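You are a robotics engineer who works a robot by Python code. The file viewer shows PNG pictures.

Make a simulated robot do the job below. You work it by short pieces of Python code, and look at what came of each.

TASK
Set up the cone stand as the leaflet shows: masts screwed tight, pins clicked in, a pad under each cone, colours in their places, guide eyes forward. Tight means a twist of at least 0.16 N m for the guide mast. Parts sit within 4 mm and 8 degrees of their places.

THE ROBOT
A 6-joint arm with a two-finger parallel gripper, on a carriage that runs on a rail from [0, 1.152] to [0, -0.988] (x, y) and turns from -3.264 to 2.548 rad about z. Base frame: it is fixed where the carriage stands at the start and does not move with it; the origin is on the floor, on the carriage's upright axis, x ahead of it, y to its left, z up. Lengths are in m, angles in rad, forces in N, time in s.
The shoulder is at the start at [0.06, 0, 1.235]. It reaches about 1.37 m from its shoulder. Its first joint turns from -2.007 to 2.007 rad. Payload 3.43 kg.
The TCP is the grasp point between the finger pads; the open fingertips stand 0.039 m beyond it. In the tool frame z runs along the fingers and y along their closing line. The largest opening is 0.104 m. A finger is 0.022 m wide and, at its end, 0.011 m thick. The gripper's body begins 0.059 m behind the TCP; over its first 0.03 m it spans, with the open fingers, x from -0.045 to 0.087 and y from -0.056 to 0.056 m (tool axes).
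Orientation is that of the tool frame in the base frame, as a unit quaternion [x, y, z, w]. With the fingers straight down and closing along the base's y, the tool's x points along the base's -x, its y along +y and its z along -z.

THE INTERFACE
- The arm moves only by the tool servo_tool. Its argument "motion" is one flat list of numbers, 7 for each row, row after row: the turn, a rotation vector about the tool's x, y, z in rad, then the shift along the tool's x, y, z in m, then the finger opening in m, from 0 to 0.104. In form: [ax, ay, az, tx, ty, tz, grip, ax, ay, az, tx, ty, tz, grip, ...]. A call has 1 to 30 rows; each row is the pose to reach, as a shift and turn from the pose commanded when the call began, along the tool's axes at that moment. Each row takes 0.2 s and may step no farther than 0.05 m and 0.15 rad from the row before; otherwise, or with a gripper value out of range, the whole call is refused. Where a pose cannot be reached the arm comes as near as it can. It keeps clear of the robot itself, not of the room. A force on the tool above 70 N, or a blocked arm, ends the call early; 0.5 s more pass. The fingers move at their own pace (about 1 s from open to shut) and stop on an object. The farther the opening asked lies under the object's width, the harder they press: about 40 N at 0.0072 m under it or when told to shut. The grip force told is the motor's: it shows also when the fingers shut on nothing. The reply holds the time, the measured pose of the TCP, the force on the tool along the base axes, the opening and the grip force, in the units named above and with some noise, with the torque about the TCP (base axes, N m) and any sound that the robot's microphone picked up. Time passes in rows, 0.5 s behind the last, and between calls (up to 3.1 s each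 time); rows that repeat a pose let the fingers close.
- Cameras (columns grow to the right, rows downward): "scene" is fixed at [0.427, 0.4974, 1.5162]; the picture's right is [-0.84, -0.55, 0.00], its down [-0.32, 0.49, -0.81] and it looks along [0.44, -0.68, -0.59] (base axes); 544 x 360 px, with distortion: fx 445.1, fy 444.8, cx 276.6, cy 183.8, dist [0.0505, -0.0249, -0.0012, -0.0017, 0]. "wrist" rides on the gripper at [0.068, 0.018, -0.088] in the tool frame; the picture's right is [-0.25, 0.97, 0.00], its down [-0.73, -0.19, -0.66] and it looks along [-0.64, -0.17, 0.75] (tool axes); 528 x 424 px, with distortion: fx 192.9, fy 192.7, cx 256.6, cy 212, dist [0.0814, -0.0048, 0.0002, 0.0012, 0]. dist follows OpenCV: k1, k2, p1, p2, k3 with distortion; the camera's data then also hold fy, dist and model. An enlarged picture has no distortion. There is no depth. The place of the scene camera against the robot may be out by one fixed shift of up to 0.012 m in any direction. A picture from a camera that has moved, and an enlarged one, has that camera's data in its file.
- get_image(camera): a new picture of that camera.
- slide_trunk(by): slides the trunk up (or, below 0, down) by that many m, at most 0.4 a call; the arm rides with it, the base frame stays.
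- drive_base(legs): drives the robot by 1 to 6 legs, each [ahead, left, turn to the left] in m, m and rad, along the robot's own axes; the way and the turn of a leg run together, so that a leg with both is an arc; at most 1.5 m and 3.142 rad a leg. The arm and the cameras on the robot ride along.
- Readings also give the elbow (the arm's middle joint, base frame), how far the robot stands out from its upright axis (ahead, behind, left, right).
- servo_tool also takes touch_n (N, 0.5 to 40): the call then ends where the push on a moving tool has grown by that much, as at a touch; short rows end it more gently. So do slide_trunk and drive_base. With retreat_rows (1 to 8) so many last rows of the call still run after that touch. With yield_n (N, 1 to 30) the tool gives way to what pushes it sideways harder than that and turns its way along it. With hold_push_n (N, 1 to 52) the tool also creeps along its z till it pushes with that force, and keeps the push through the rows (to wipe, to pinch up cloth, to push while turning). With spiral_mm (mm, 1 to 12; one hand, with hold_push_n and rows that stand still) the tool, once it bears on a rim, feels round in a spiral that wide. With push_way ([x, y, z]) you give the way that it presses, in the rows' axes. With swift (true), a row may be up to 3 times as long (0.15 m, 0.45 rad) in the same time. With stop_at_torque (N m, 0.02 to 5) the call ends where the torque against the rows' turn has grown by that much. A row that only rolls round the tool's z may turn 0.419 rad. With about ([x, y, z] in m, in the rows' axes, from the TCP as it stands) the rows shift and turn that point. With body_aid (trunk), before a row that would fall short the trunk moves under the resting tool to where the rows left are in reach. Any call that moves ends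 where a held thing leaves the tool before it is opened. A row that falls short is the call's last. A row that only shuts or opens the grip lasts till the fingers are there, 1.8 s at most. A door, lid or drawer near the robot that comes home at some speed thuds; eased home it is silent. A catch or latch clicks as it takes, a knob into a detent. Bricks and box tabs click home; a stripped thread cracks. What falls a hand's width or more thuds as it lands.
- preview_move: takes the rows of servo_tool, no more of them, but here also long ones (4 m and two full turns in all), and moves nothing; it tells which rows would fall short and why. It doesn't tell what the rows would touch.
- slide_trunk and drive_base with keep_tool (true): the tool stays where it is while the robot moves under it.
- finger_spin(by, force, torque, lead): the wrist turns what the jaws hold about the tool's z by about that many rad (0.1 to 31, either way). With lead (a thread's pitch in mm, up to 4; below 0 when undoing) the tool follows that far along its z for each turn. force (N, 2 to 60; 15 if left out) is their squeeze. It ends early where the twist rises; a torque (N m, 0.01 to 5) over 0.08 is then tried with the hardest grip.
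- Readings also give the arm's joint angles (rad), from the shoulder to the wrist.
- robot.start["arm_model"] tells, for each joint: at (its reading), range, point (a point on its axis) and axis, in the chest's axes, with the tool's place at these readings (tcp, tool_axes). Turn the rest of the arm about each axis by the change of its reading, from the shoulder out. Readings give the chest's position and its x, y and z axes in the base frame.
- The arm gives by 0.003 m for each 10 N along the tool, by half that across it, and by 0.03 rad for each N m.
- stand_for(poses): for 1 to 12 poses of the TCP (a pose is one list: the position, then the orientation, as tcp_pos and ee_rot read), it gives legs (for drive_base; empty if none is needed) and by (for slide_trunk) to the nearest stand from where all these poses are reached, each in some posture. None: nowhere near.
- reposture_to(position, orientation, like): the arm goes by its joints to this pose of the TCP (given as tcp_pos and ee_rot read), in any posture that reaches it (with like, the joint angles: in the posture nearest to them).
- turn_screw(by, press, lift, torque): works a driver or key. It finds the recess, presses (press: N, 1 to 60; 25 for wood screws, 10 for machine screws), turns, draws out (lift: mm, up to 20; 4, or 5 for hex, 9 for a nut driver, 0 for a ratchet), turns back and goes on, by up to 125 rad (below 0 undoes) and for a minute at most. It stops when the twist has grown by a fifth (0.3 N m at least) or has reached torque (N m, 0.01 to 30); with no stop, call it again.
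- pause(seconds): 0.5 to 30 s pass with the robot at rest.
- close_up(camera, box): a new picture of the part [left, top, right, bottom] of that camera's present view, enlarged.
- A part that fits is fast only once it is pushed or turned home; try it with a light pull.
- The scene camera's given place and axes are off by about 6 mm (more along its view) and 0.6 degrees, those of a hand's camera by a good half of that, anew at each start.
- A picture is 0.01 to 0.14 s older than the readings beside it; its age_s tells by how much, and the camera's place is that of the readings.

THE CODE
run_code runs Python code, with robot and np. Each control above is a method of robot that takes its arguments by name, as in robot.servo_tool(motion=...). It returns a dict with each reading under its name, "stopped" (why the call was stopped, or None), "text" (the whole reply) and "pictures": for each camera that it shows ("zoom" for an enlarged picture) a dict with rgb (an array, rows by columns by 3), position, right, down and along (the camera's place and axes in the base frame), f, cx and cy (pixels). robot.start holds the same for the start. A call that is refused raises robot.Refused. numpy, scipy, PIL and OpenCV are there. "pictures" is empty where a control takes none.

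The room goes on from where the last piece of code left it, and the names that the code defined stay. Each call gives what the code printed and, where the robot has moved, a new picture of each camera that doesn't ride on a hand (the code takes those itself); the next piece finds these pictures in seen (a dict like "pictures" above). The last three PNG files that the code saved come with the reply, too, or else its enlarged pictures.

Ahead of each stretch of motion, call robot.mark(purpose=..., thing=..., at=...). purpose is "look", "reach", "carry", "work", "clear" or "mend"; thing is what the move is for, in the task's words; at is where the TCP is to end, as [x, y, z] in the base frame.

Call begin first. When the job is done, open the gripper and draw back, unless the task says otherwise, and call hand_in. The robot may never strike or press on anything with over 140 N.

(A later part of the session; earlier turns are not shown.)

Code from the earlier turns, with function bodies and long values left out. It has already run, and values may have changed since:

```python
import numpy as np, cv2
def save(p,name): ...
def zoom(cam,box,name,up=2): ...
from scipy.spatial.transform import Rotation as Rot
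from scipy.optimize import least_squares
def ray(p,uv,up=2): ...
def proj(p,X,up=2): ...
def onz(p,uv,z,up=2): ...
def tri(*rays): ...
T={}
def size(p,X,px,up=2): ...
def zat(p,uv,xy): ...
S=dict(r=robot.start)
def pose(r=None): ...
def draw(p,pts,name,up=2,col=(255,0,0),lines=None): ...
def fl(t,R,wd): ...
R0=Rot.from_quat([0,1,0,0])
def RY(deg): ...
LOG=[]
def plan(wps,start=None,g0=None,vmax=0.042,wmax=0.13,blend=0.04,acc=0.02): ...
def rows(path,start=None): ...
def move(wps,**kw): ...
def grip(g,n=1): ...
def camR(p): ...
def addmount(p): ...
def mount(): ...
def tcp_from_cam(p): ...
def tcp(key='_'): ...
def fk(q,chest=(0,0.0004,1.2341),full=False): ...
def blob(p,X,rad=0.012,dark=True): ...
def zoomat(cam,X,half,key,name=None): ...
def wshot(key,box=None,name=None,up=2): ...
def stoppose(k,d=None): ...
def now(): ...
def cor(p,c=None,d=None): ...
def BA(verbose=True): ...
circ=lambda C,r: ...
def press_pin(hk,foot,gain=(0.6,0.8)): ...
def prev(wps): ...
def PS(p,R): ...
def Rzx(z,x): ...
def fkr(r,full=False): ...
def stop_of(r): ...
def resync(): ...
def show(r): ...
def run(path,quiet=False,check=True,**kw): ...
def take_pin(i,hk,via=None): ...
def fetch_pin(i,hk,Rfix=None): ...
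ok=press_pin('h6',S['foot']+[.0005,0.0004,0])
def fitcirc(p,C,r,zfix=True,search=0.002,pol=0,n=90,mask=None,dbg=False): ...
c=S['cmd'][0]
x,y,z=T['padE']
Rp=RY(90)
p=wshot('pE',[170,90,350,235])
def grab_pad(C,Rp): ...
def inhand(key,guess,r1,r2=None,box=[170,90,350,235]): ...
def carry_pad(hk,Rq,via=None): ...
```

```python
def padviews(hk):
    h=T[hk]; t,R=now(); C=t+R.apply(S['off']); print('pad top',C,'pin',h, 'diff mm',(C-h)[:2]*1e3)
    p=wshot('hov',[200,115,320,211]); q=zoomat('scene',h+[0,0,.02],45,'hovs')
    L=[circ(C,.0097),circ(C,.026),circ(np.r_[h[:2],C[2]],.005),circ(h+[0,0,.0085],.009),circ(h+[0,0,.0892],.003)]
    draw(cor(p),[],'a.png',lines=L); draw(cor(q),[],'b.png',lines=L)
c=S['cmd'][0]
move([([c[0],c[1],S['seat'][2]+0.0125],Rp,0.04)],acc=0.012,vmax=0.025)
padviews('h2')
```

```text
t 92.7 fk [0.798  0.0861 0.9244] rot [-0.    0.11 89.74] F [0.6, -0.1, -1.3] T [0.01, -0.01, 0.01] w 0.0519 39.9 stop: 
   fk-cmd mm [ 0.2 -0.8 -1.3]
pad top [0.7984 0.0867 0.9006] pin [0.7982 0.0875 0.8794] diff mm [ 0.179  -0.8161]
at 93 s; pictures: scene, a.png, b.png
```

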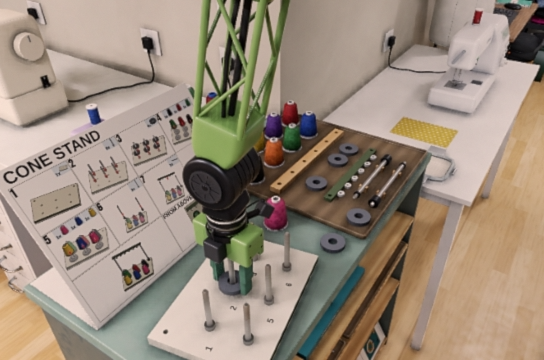

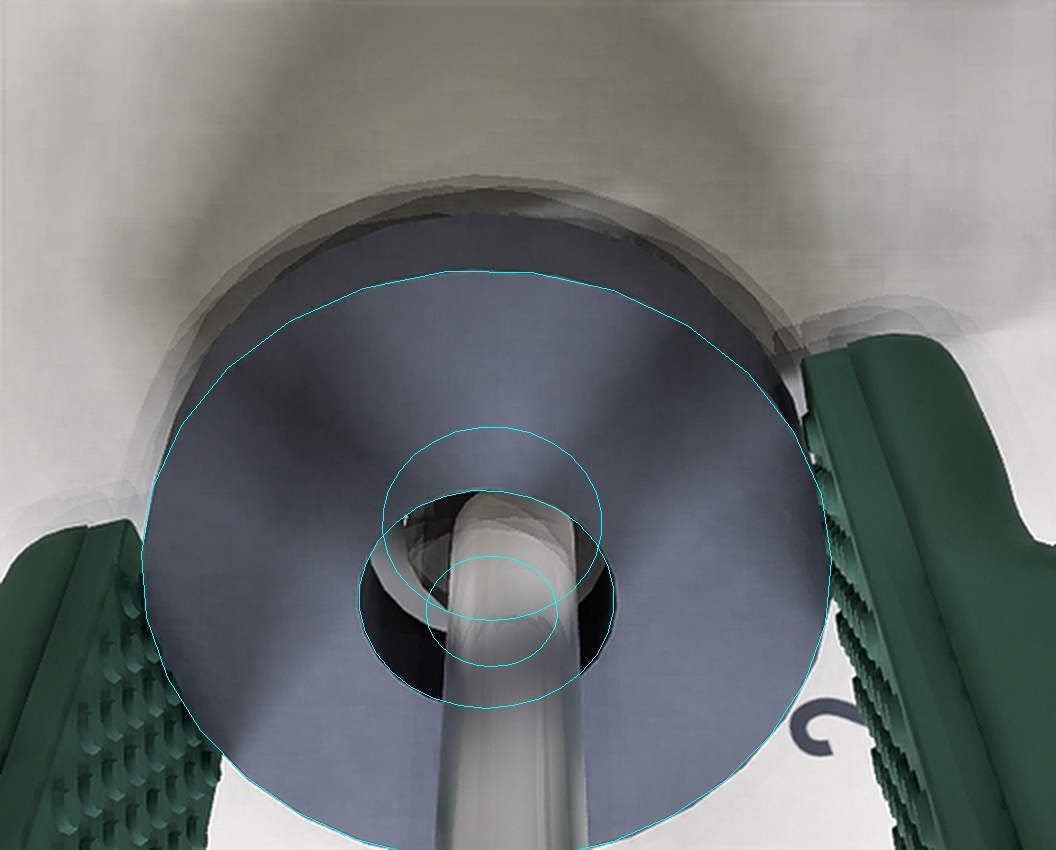

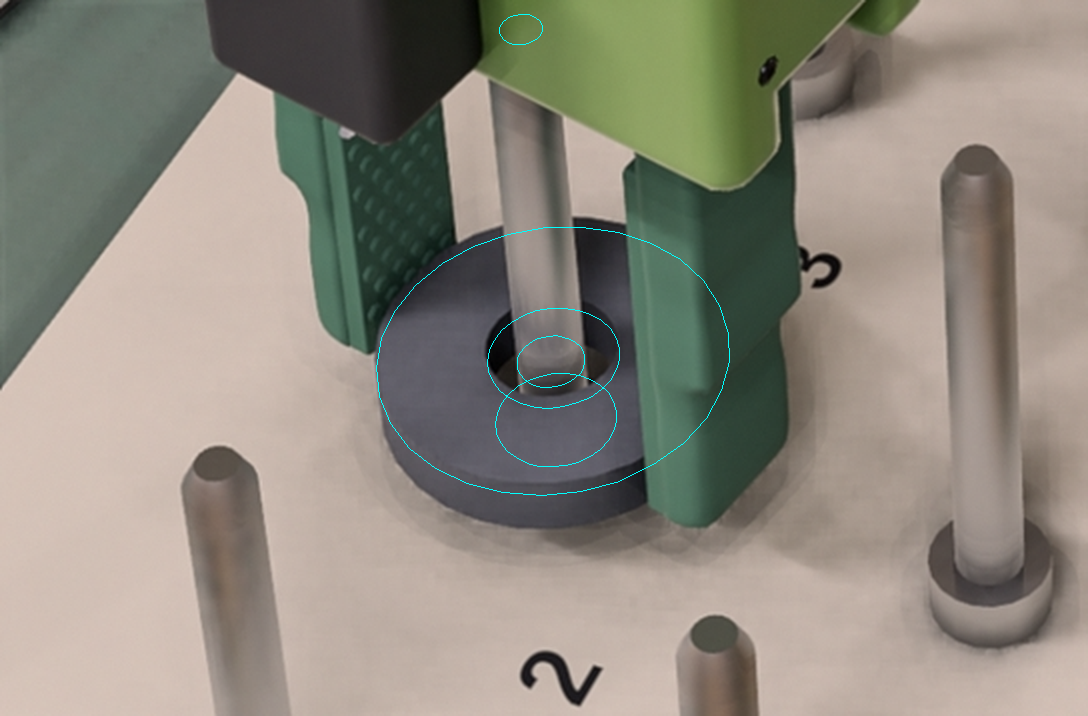

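```python
def lower_pad(e,Rq,touch=4):
    c=S['cmd'][0]+np.r_[e,0]; zs=S['seat'][2]
    robot.mark(purpose='carry',thing='pad',at=[float(c[0]),float(c[1]),float(zs)])
    r=run([(c-[0,0,0.0005],Rq,0.04),(c-[0,0,0.002],Rq,0.04)]+[(np.r_[c[:2],z],Rq,0.04) for z in np.arange(c[2]-0.005,zs-0.005,-0.003)],touch_n=touch)
    print('above seat mm',(now()[0][2]-zs)*1e3); return r
r=lower_pad(np.array([-0.00135,0.0023]),Rp)
padviews('h2')
```

```text
t 94.7 fk [0.7963 0.0891 0.9124] rot [ 0.04  0.17 89.8 ] F [-0.2, -0.1, -0.2] T [-0.04, 0.03, 0.03] w 0.0519 40.1 stop: stopped in row 7: the force on the tool changed by as much as was aske
   fk-cmd mm [-0.  -0.  -0.1]
above seat mm -0.7928259522894665
pad top [0.7966 0.0897 0.8886] pin [0.7982 0.0875 0.8794] diff mm [-1.5736  2.1458]
at 95 s; pictures: scene, a.png, b.png
```

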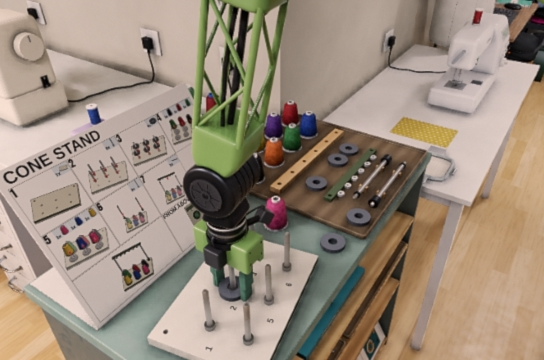

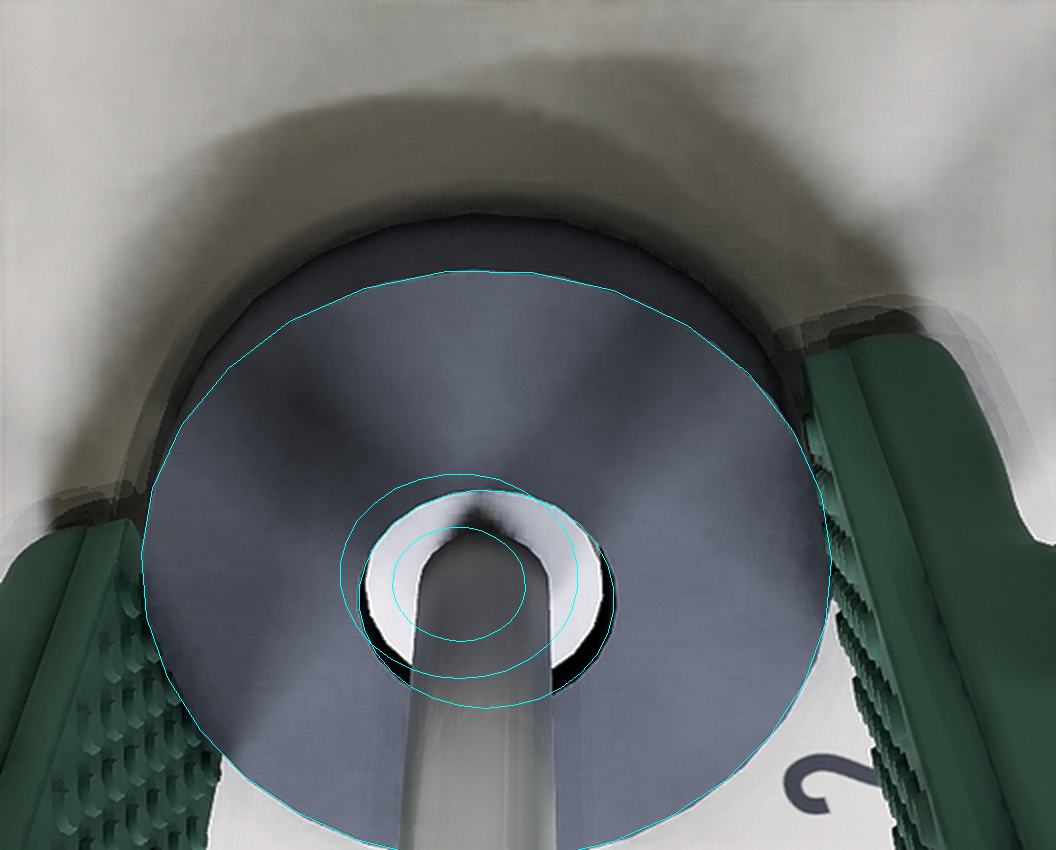

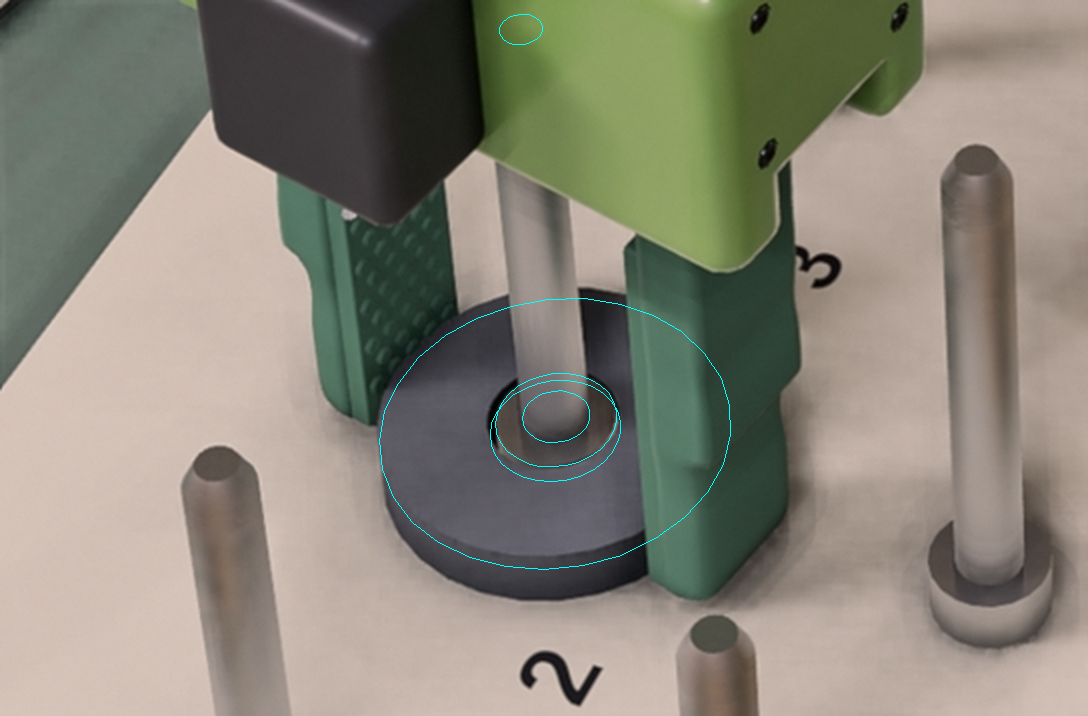

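```python
from scipy.ndimage import map_coordinates
def shaft_offset(p,xy,zs,r,search=0.004):
    """sideways offset (m) of an upright rod from xy, and the unit direction it is measured along"""
    img=cv2.GaussianBlur(p['rgb'].astype(np.float32),(0,0),0.7); v=np.array(xy)-p['position'][:2]; v/=np.linalg.norm(v); n=np.array([v[1],-v[0]])
    ss=np.arange(-r-search,r+search,0.00005); G=0
    for z in zs:
        uv=proj(p,np.c_[np.array(xy)+ss[:,None]*n,np.full(len(ss),z)],1)
        val=np.stack([map_coordinates(img[...,k],[uv[:,1],uv[:,0]],order=1,mode='nearest') for k in range(3)],1); G=G+np.gradient(val,axis=0)
    G=np.linalg.norm(G,axis=1); best=(-1,)
    for w in range(int((2*r-0.0005)/0.00005),int((2*r+0.0005)/0.00005)):
        sc=np.sqrt(G[:-w]*G[w:]); i=np.argmax(sc)
        if sc[i]>best[0]: best=(sc[i],(ss[i]+ss[i+w])/2,ss[i+w]-ss[i])
    return best[1],n,best[2]
def pad_err(hk):
    h=T[hk]; t,R=now(); C=t+R.apply(S['off'])
    p=cor(wshot('hov',[200,115,320,211])); q=cor(zoomat('scene',h+[0,0,.02],45,'hovs'))
    s,n,w=shaft_offset(p,C[:2],np.linspace(C[2]+0.012,C[2]+0.024,12),0.005)
    Cs,rr,e,k=fitcirc(q,np.r_[h[:2],C[2]],0.0097,pol=1,search=0.003)
    v=h[:2]-q['position'][:2]; v/=np.linalg.norm(v); m=np.array([v[1],-v[0]])
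    e1=np.linalg.solve(np.array([n,m]),[s,(h-Cs)[:2]@m]); 
    A=np.array([n,m,v*0.5]); e2=np.linalg.lstsq(A,[s,(h-Cs)[:2]@m,0.5*(h-Cs)[:2]@v],rcond=None)[0]
    print('shaft w',w,'hole r',rr,e,'pin-pad mm: two sideways',e1*1e3,'scene only',(h-Cs)[:2]*1e3,'all',e2*1e3,'by fk',(h-C)[:2]*1e3)
    draw(p,[],'a.png',lines=[circ(C,.0097),circ(np.r_[C[:2]+e2,C[2]],.005),circ(np.r_[C[:2]+e2,C[2]+.02],.005),circ(np.r_[C[:2]+e2,h[2]+.0085],.009)])
    draw(q,[],'b.png',lines=[circ(Cs,.0097),circ(Cs,.026),circ(np.r_[h[:2],C[2]],.005)])
    return e2
BIAS={90:np.array([0.0014,-0.0019,0]),0:np.zeros(3)}
def next_pad(name,Rp,hk,Rq,bias,zg=0.8972,Rfix=None,zc=1.02):
    c,Rc=S['cmd']
    robot.mark(purpose='clear',thing='pad',at=[float(c[0]),float(c[1]),1.02])
    run([(c,Rc,0.061)]); S['cmd']=(now()[0],Rfix or Rc); c=S['cmd'][0]
    x,y,z=T[name]
    robot.mark(purpose='reach',thing='pad',at=[float(x),float(y),zg])
    move([([c[0],c[1],1.035],Rc,0.061),([x,y,zc],Rp,0.064),([x,y,zg+0.001],Rp,0.064)],blend=0.022,acc=0.012)
    p=wshot('pE',[170,90,350,235]); a=fitcirc(cor(p),T[name],0.0097,pol=1,search=0.004); b=fitcirc(cor(p),a[0],0.026,pol=0,search=0.0015); print(a,b)
    C=cor(p)['position']+(b[0]-cor(p)['position'])*0.026/b[1]; print('pad',C)
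    assert np.linalg.norm(C-T[name])<0.005
    d=C+[0,0,0.024]-now()[0]; c=S['cmd'][0]+d*0.7
    r=run([(c,Rp,0.059),(c,Rp,0.04)]); assert 0.047<r['width']<0.055
    S['off']=inhand('g',[0,0,0.024],0.0097,0.026); print('in hand',S['off']); assert np.linalg.norm(S['off']-[0,0,.024])<.004
    if hk: bring_pad(hk,Rq,bias)
def bring_pad(hk,Rq,bias,lift=True):
    h=T[hk]; c=S['cmd'][0]; e=h-Rq.apply(S['off']+[0,0,0.010])-bias; S['seat']=e
    robot.mark(purpose='carry',thing='pad',at=[float(a) for a in e])
    move(([([c[0],c[1],1.035],S['cmd'][1],0.04)] if lift else [])+[(e+[0,0,0.13],Rq,0.04),(e+[0,0,0.013],Rq,0.04)],blend=0.022,acc=0.01,vmax=0.04)
    S['e']=pad_err(hk)
next_pad('padD',Rp,'h6',Rp,BIAS[90],Rfix=RY(89.78))
```

```text
t 95.3 fk [0.7963 0.089  0.9125] rot [ 0.04  0.17 89.8 ] F [-0.1, 0.3, -0.9] T [-0.03, 0.0, -0.03] w 0.0606 0.1 stop: 
   | mean force: [-0.01, 0.14, -0.02]
   fk-cmd mm [-0.  -0.1  0. ]
t 100.2 fk [ 0.845  -0.4821  0.8996] rot [-0.06  0.32 90.41] F [1.1, 0.2, -0.4] T [0.0, -0.01, -0.02] w 0.0629 0.0 stop: 
   fk-cmd mm [1.  1.4 1.4]
(array([ 0.8434, -0.482 ,  0.8732]), np.float64(0.0097285981847485), 0.042267703299459815, 90) (array([ 0.8434, -0.482 ,  0.8732]), np.float64(0.025946255865460788), 0.05009372459838582, 90)
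pad [ 0.8434 -0.4819  0.873 ]
t 100.9 fk [ 0.8435 -0.4832  0.8986] rot [-0.11  0.31 90.3 ] F [-0.2, -0.4, 1.2] T [0.01, 0.01, 0.0] w 0.052 39.7 stop: 
   fk-cmd mm [0.6 0.1 2.3]
ring (array([ 0.8438, -0.4827,  0.8738]), np.float64(0.009749411483074207), 0.029713217154534594, 90) (array([ 0.8438, -0.4827,  0.8738]), np.float64(0.02599891972352626), 0.07342337534901357, 88)
in hand [-0.0006 -0.0004  0.0248]
t 105.5 fk [ 0.7448 -0.0072  0.9273] rot [-0.12  0.26 90.25] F [-0.8, 0.3, 0.3] T [-0.03, 0.03, -0.04] w 0.052 39.9 stop: 
   fk-cmd mm [1.3 0.6 0.2]
shaft w 0.010199999999999938 hole r 0.009713677701856174 0.09934280882349829 pin-pad mm: two sideways [-0.4956 -1.2464] scene only [-0.5729 -1.121 ] all [-0.5097 -1.1846] by fk [ 0.1256 -2.3548]
at 105 s; pictures: scene, a.png, b.png
```

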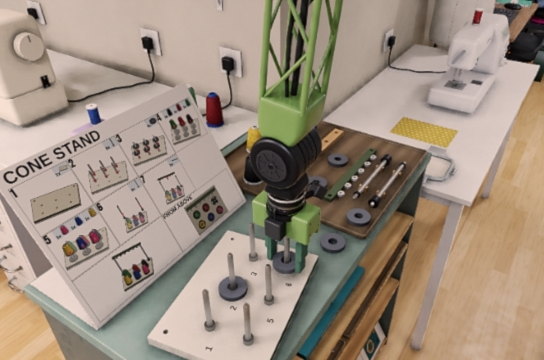

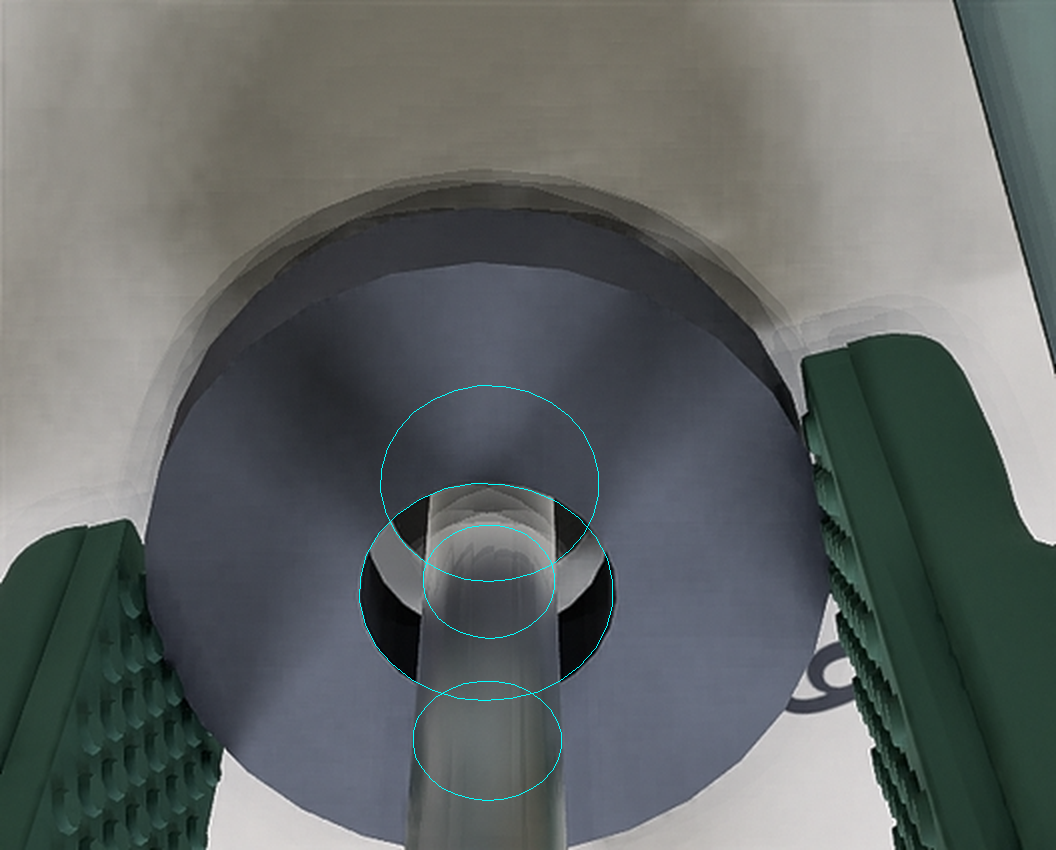

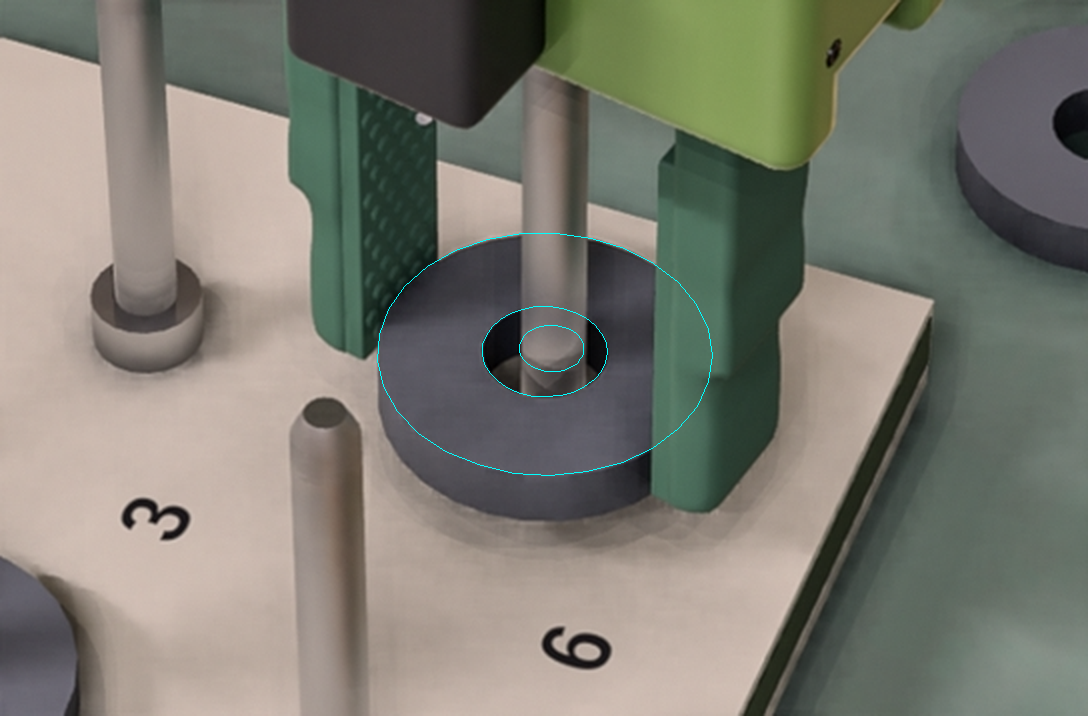

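```python
r=lower_pad(np.array([-0.0006,-0.0014]),Rp)
padviews('h6')
```

```text
t 107.6 fk [ 0.7422 -0.0093  0.9136] rot [ 0.    0.4  90.31] F [0.8, -0.3, 0.8] T [-0.01, 0.02, -0.03] w 0.052 39.2 stop: stopped in row 7: the force on the tool changed by as much as was aske
   fk-cmd mm [ 0.1 -0.   0.2]
above seat mm -0.5114272095496641
pad top [ 0.7425 -0.0088  0.8889] pin [ 0.7453 -0.009   0.8794] diff mm [-2.875   0.2326]
at 108 s; pictures: scene, a.png, b.png
```

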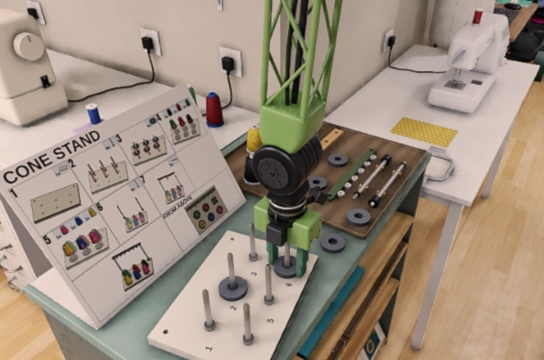

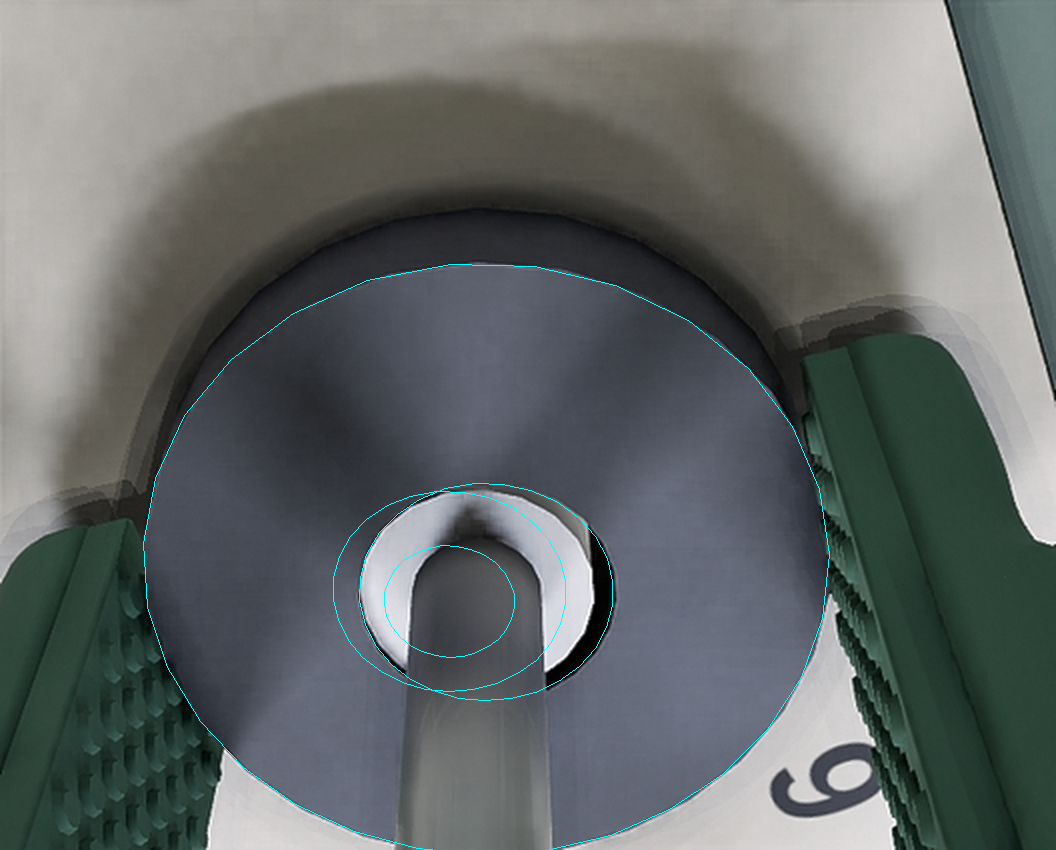

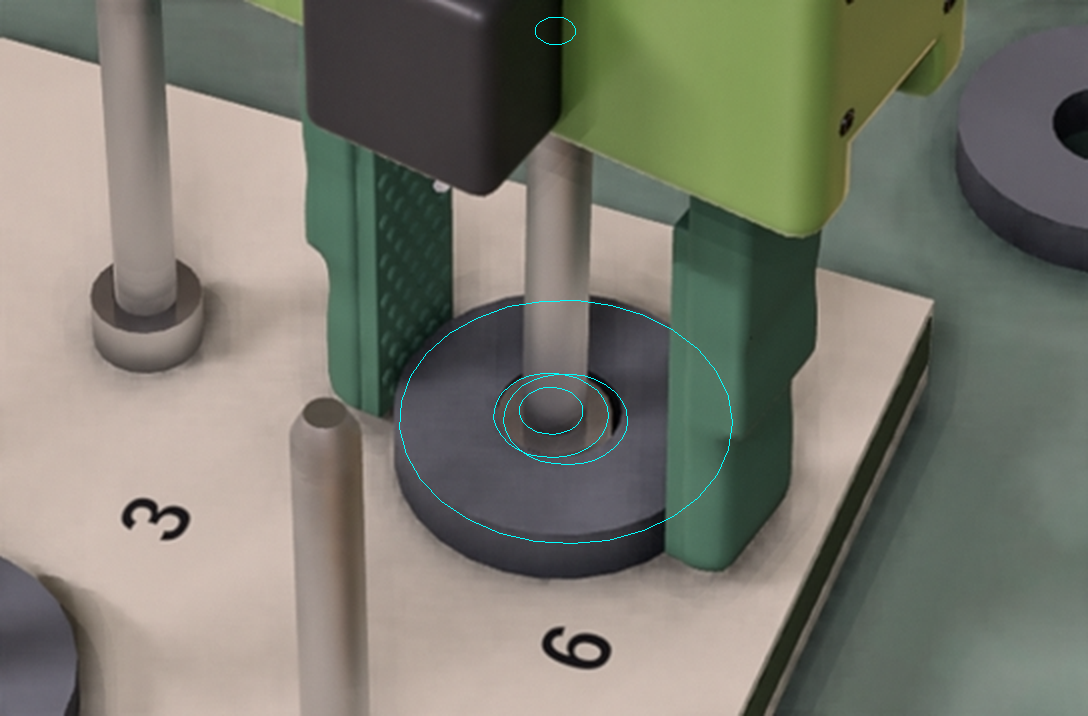

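```python
next_pad('padC',Rp,None,None,None,Rfix=Rot.from_rotvec(np.radians([0,0.28,0.28]))*Rp)
c=S['cmd'][0]
robot.mark(purpose='carry',thing='pad',at=[0.782,0.171,0.914])
move([([c[0],c[1],1.0],Rp,0.04),([c[0]-0.04,c[1]+0.12,1.04],Rp,0.04)],blend=0.04)
def turn_base(a,**kw):
    C0=Rot.from_matrix(np.array(S['r']['chest axes']).T); Rb=S['cmd'][1]
    r=robot.drive_base(legs=[[0,0,a]],**kw); S['r']=r; LOG.append(r); show(r); print(r['chest axes'],r['joint angles'])
    S['cmd']=now()
turn_base(0.117)
bring_pad('h1',Rp,np.array([0.0012,-0.0012,0]),lift=False)
```

```text
t 108.1 fk [ 0.7426 -0.0093  0.9137] rot [-0.09  0.31 90.42] F [-0.1, -0.1, 0.3] T [0.01, 0.0, 0.02] w 0.061 0.1 stop: 
   | mean force: [0.26, 0.05, 0.39]
   fk-cmd mm [ 0.6 -0.1  0.3]
t 112.4 fk [ 0.8431 -0.4185  0.8995] rot [-0.37 -0.27 89.95] F [-0.5, -0.9, -0.8] T [0.0, 0.02, -0.01] w 0.0637 0.1 stop: 
   fk-cmd mm [-0.9  0.1  1.3]
(array([ 0.8431, -0.418 ,  0.8732]), np.float64(0.009693875870687466), 0.03723269307710428, 90) (array([ 0.8431, -0.418 ,  0.8732]), np.float64(0.02584956658816603), 0.04972333071715136, 90)
pad [ 0.8432 -0.4176  0.8726]
t 113.1 fk [ 0.8444 -0.4174  0.898 ] rot [-0.37 -0.21 90.05] F [-0.1, 0.1, 0.2] T [0.01, 0.08, 0.01] w 0.0522 39.8 stop: 
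   fk-cmd mm [0.4 0.6 1.8]
ring (array([ 0.8449, -0.4169,  0.8733]), np.float64(0.009746196982693677), 0.03844898549865746, 90) (array([ 0.845 , -0.4169,  0.8733]), np.float64(0.025998958488610807), 0.09144402201409843, 86)
in hand [-0.0006 -0.0004  0.0247]
t 115.0 fk [ 0.8044 -0.2984  1.0415] rot [-0.39 -0.24 89.98] F [0.6, 0.0, 0.3] T [-0.03, -0.02, 0.02] w 0.0522 40.0 stop: 
   fk-cmd mm [ 0.3 -0.4  1.5]
t 116.0 fk [ 0.8323 -0.2072  1.0417] rot [-0.39 -0.3  96.41] F [-0.5, -0.9, 0.0] T [0.02, 0.02, 0.01] w 0.0522 39.6 stop: 
[[0.9955, -0.0944, 0.0], [0.0944, 0.9955, 0.0001], [0.0, -0.0001, 1.0]] [0.161, 0.86, 0.0, 1.827, 0.003, 0.447, -1.941]
t 119.5 fk [0.7819 0.1734 0.9272] rot [-0.12 -0.13 89.93] F [0.6, -1.1, -0.3] T [-0.01, -0.02, 0.01] w 0.0522 39.4 stop: 
   fk-cmd mm [1.3 1.6 0. ]
shaft w 0.01004999999999994 hole r 0.009767487754728386 0.08830072864157712 pin-pad mm: two sideways [-0.9303 -1.3548] scene only [-0.9918 -1.2972] all [-0.9419 -1.3331] by fk [-0.1935 -2.7924]
at 119 s; pictures: scene, a.png, b.png
```

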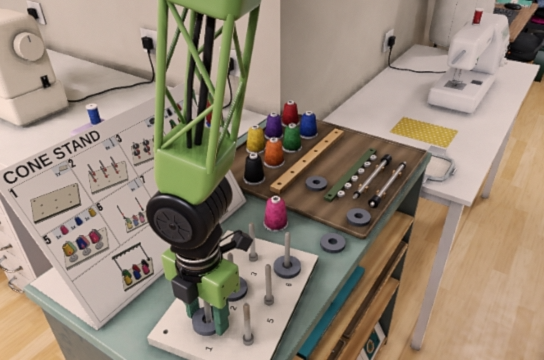

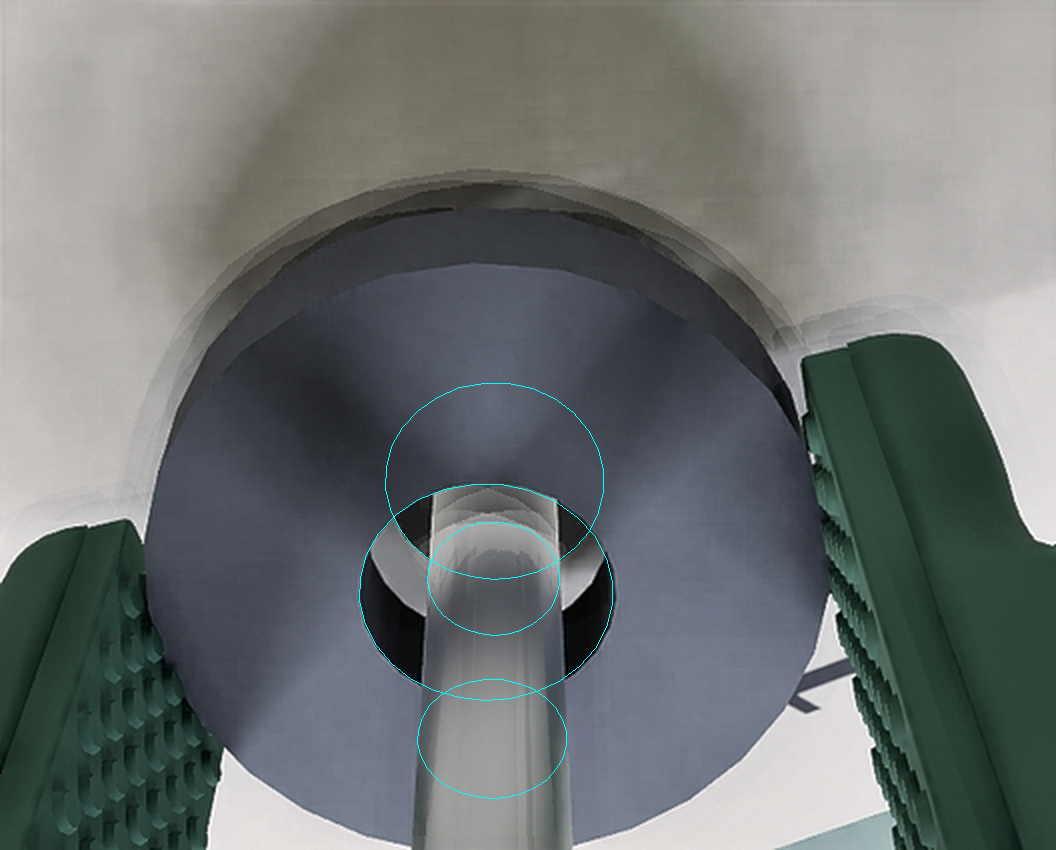

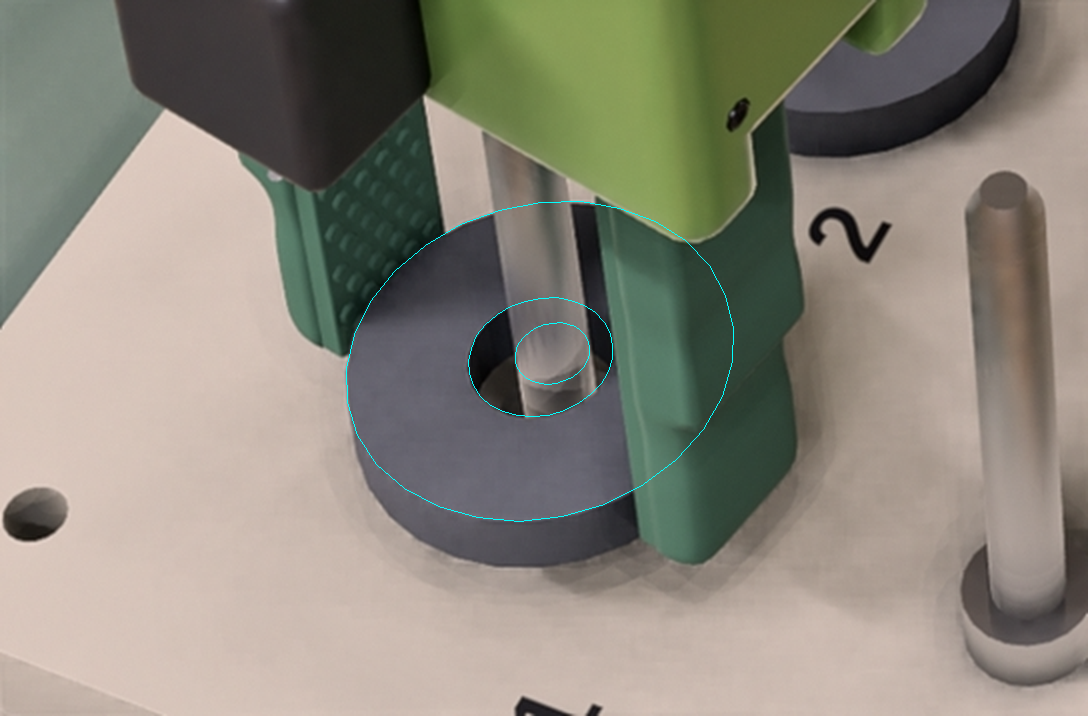

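```python
def finish_pad(hk,Rq,k=0.45):
    e=S['e']+k*(now()[0]-S['cmd'][0])[:2]; print('corr',e*1e3)
    lower_pad(e,Rq); padviews(hk); return abs(now()[0][2]-S['seat'][2])<0.0025
print(finish_pad('h1',Rp))
```

```text
corr [-0.3452 -0.6178]
t 120.9 fk [0.7813 0.1732 0.9233] rot [-0.04 -0.01 89.93] F [-0.3, 0.5, -0.6] T [-0.04, 0.01, 0.01] w 0.0522 39.8 stop: stopped in row 5: the force on the tool changed by as much as was aske
   fk-cmd mm [-0.   0.1 -0.2]
above seat mm 9.143461731652813
pad top [0.7817 0.1737 0.8986] pin [0.7822 0.1711 0.8795] diff mm [-0.4958  2.5684]
False
at 121 s; pictures: scene, a.png, b.png
```

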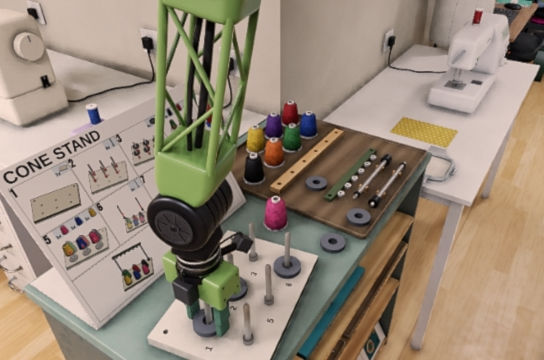

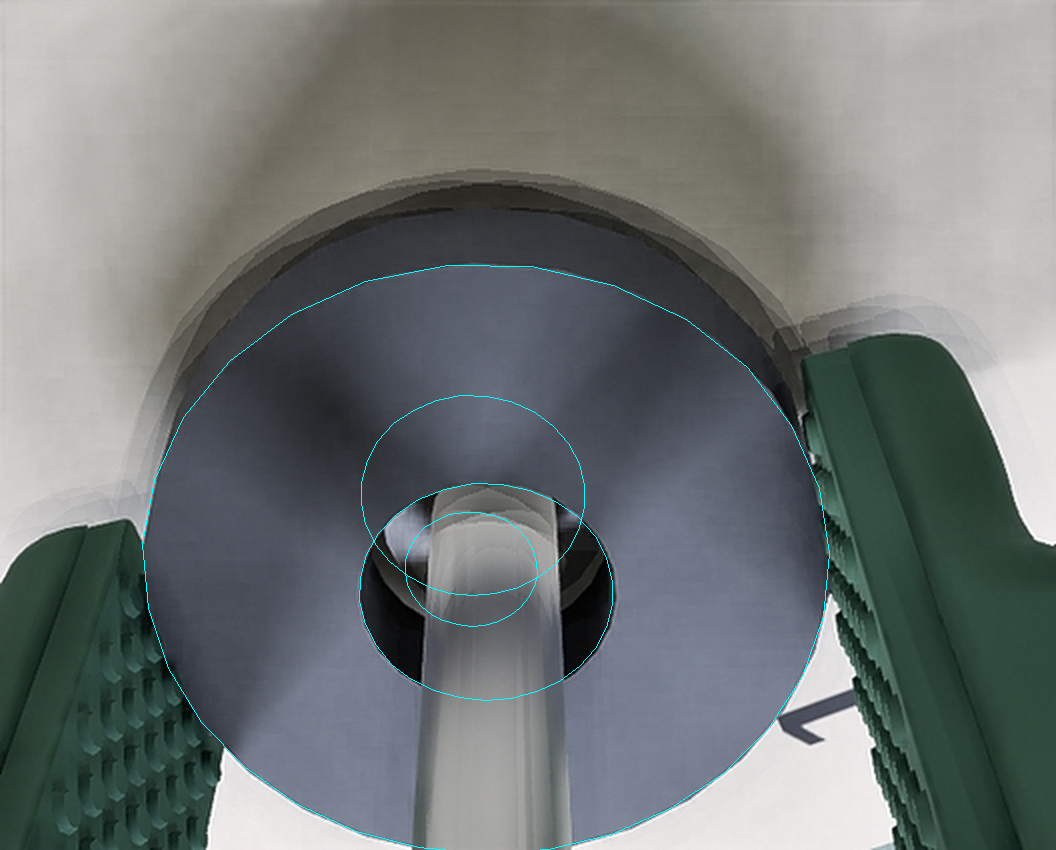

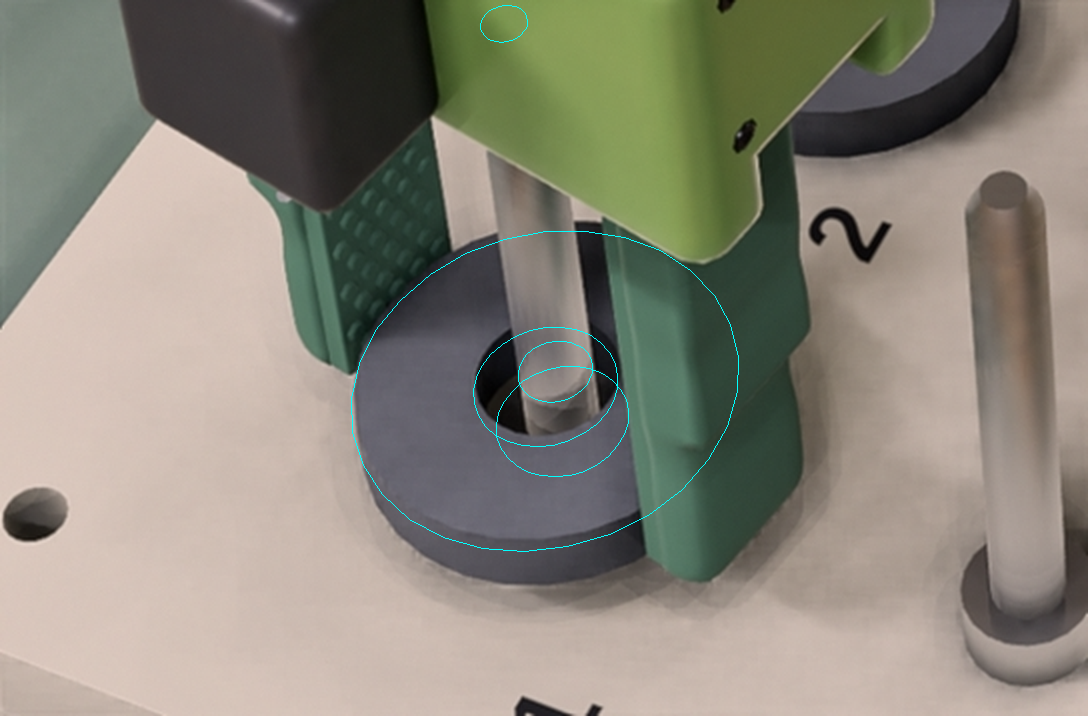

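```python
S['e']=pad_err('h1')
S['cmd']=(now()[0],Rp)
def lower_pad(e,Rq,touch=4):
    c=S['cmd'][0]+np.r_[e,0]; zs=S['seat'][2]
    robot.mark(purpose='carry',thing='pad',at=[float(c[0]),float(c[1]),float(zs)])
    z1=max(c[2]-0.001,zs+0.0098)
    r=run([(np.r_[c[:2],z1],Rq,0.04)]*2+[(np.r_[c[:2],z],Rq,0.04) for z in np.arange(z1-0.003,zs-0.006,-0.003)],touch_n=touch)
    print('above seat mm',(now()[0][2]-zs)*1e3); return r
assert np.linalg.norm(S['e'])<0.003
lower_pad(S['e']*1.1,Rp); padviews('h1')
```

```text
shaft w 0.00994999999999994 hole r 0.009743968108360106 0.07750067368945783 pin-pad mm: two sideways [-0.7076 -0.7638] scene only [-0.5114 -0.9473] all [-0.6703 -0.8331] by fk [ 0.4958 -2.5684]
t 122.9 fk [0.7802 0.1714 0.9135] rot [-0.01  0.04 89.88] F [-0.3, -0.4, 0.3] T [0.0, 0.01, 0.01] w 0.0522 40.0 stop: stopped in row 7: the force on the tool changed by as much as was aske
   fk-cmd mm [-0.  -0.1  0.1]
above seat mm -0.6088565694803982
pad top [0.7806 0.1719 0.8888] pin [0.7822 0.1711 0.8795] diff mm [-1.6501  0.7596]
at 123 s; pictures: scene, a.png, b.png
```

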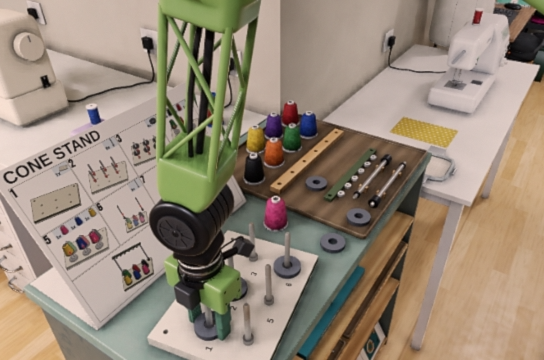

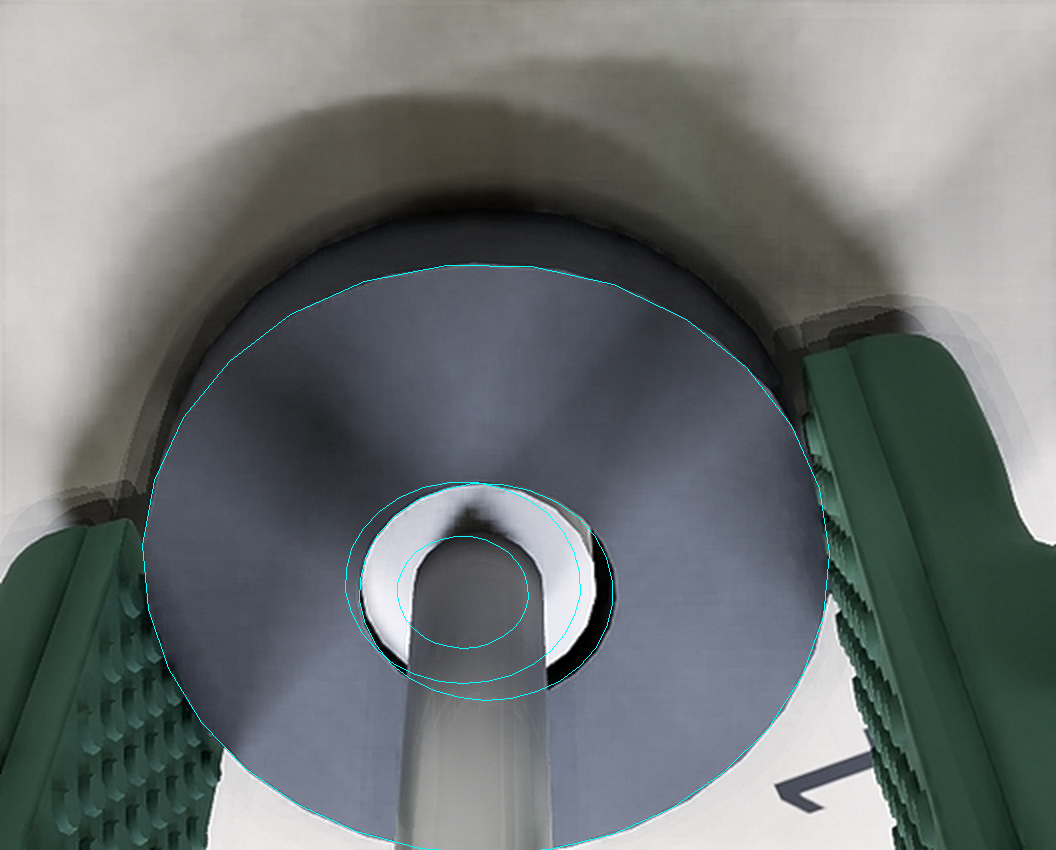

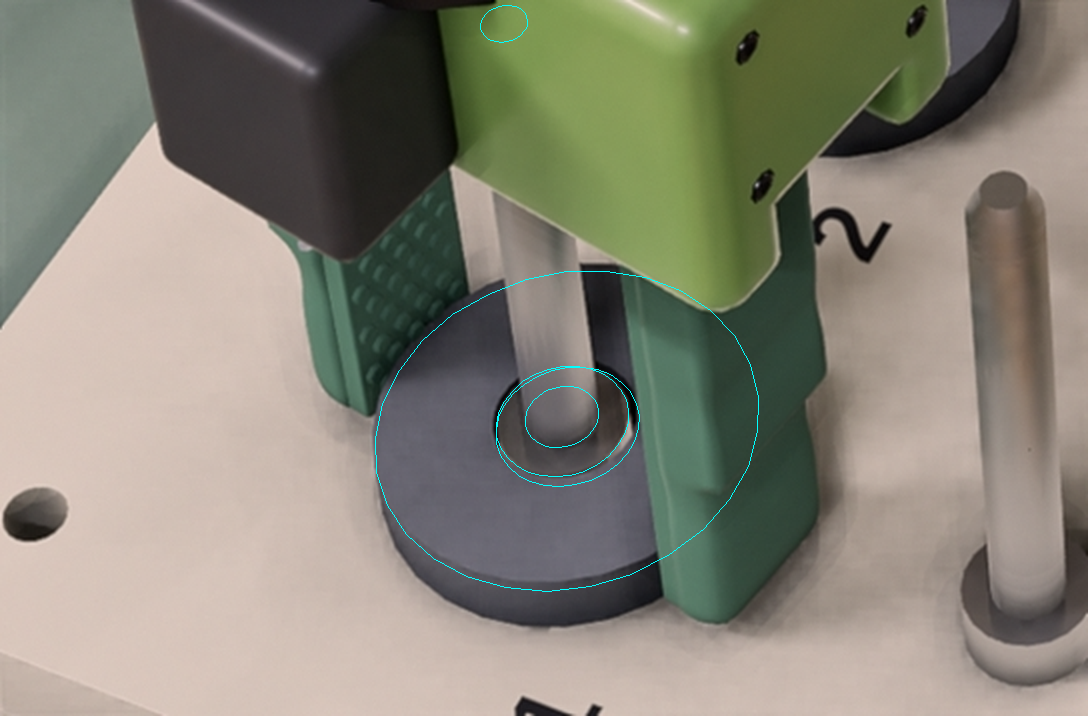

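```python
def fingerprint(C,R,w,z,th=0.011):
    out=[]
    for s in (1,-1):
        out.append([np.r_[(np.array(C)+R.apply([a,s*b,0]))[:2],z] for a,b in ((.011,w/2),(.011,w/2+th),(-.011,w/2+th),(-.011,w/2),(.011,w/2))])
    return out
L=[]
for k in ('padA','padB','padT'): L+=fingerprint(T[k],RY(135),.064,T[k][2]-0.004)
draw(cor('w_tray'),[],'a.png',lines=L)
print(fitcirc(cor('s_mast'),T['padA'],.0097,pol=1),fitcirc(cor('w_tray'),T['padA'],.0097,pol=1),fitcirc(cor('s_pink'),T['padT'],.0097,pol=1),fitcirc(cor('fR'),T['padT'],.0097,pol=1))
```

```text
(array([ 0.6988, -0.2342,  0.8732]), np.float64(0.009577435541913659), 0.1385792634822575, 90) (array([ 0.6993, -0.2345,  0.8732]), np.float64(0.00953549361813933), 0.19706603409056117, 86) (array([ 0.7113, -0.1356,  0.8675]), np.float64(0.009657429284368387), 0.0859211282157159, 90) (array([ 0.7121, -0.1359,  0.8675]), np.float64(0.009672604153057906), 0.11187296284483148, 90)
at 123 s; pictures: a.png
```

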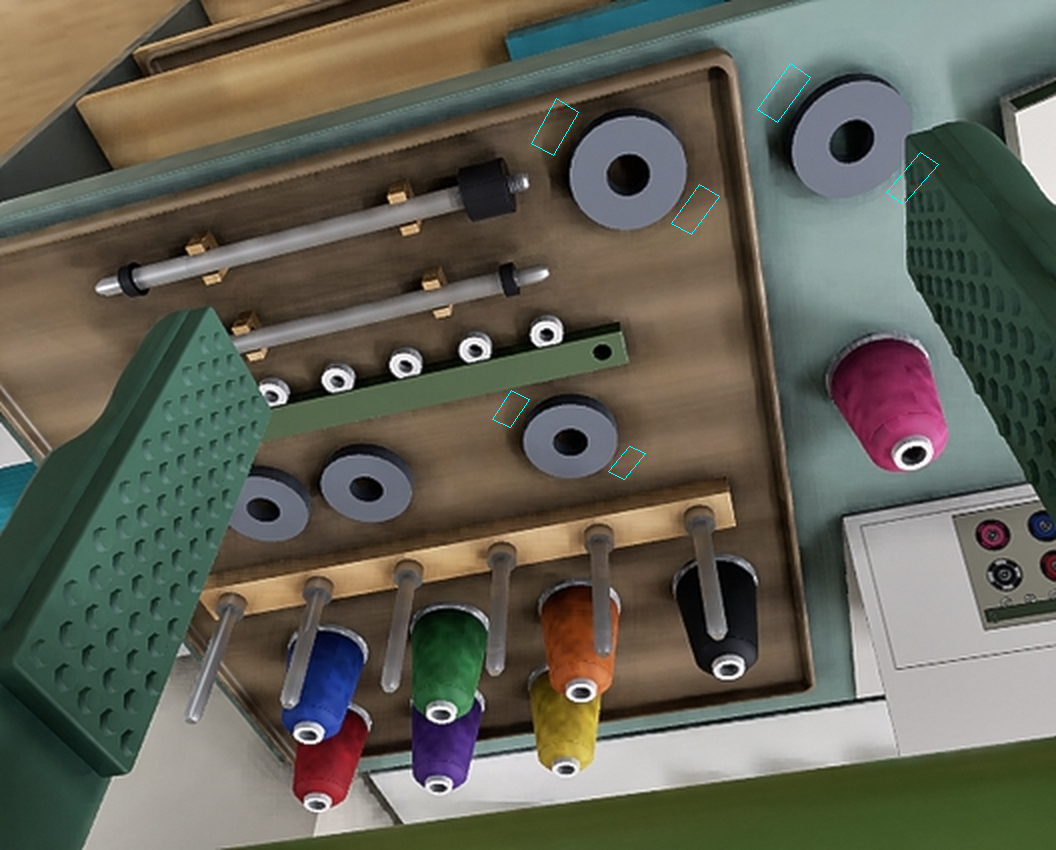

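```python
Rd=RY(135)
next_pad('padB',Rd,'h4',Rd,np.array([0.0010,-0.0010,0]))
```

```text
t 123.5 fk [0.7801 0.1714 0.9136] rot [-0.01  0.04 89.88] F [0.2, -0.7, 0.6] T [-0.02, 0.06, 0.04] w 0.0607 0.1 stop: 
   | mean force: [-0.07, -0.01, 0.02]
   fk-cmd mm [-0.1 -0.1  0.2]
t 128.0 fk [ 0.8398 -0.297   0.8989] rot [ -0.1   -0.13 134.7 ] F [0.2, -0.7, -0.4] T [0.0, 0.0, -0.04] w 0.0627 0.0 stop: 
   fk-cmd mm [-0.3 -0.4  0.7]
(array([ 0.8386, -0.2943,  0.8732]), np.float64(0.009840330868133358), 0.032125108115533055, 90) (array([ 0.8386, -0.2943,  0.8732]), np.float64(0.02621902877918771), 0.05213438973173182, 90)
pad [ 0.8389 -0.2948  0.8742]
t 128.6 fk [ 0.8405 -0.2955  0.8989] rot [ -0.1   -0.13 134.99] F [0.3, 0.7, 0.8] T [-0.01, 0.01, 0.01] w 0.0516 40.0 stop: 
   fk-cmd mm [ 1.1 -0.4  1.2]
ring (array([ 0.8397, -0.2942,  0.8747]), np.float64(0.009751288209508546), 0.03732248134987685, 90) (array([ 0.8397, -0.2941,  0.8747]), np.float64(0.025999621422367575), 0.07142127267959278, 87)
in hand [-0.0015 -0.0004  0.0241]
t 133.3 fk [0.7123 0.1578 0.9255] rot [ -0.07  -0.1  135.14] F [-0.8, -0.2, -0.1] T [0.01, 0.0, -0.01] w 0.0516 39.6 stop: 
   fk-cmd mm [-0.9  0.2 -1.1]
shaft w 0.00994999999999994 hole r 0.009713903342256375 0.052617988201888836 pin-pad mm: two sideways [-1.4379  0.8575] scene only [-0.8732  0.1732] all [-0.9602  0.166 ] by fk [ 1.8736 -1.2418]
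at 133 s; pictures: scene, a.png, b.png
```

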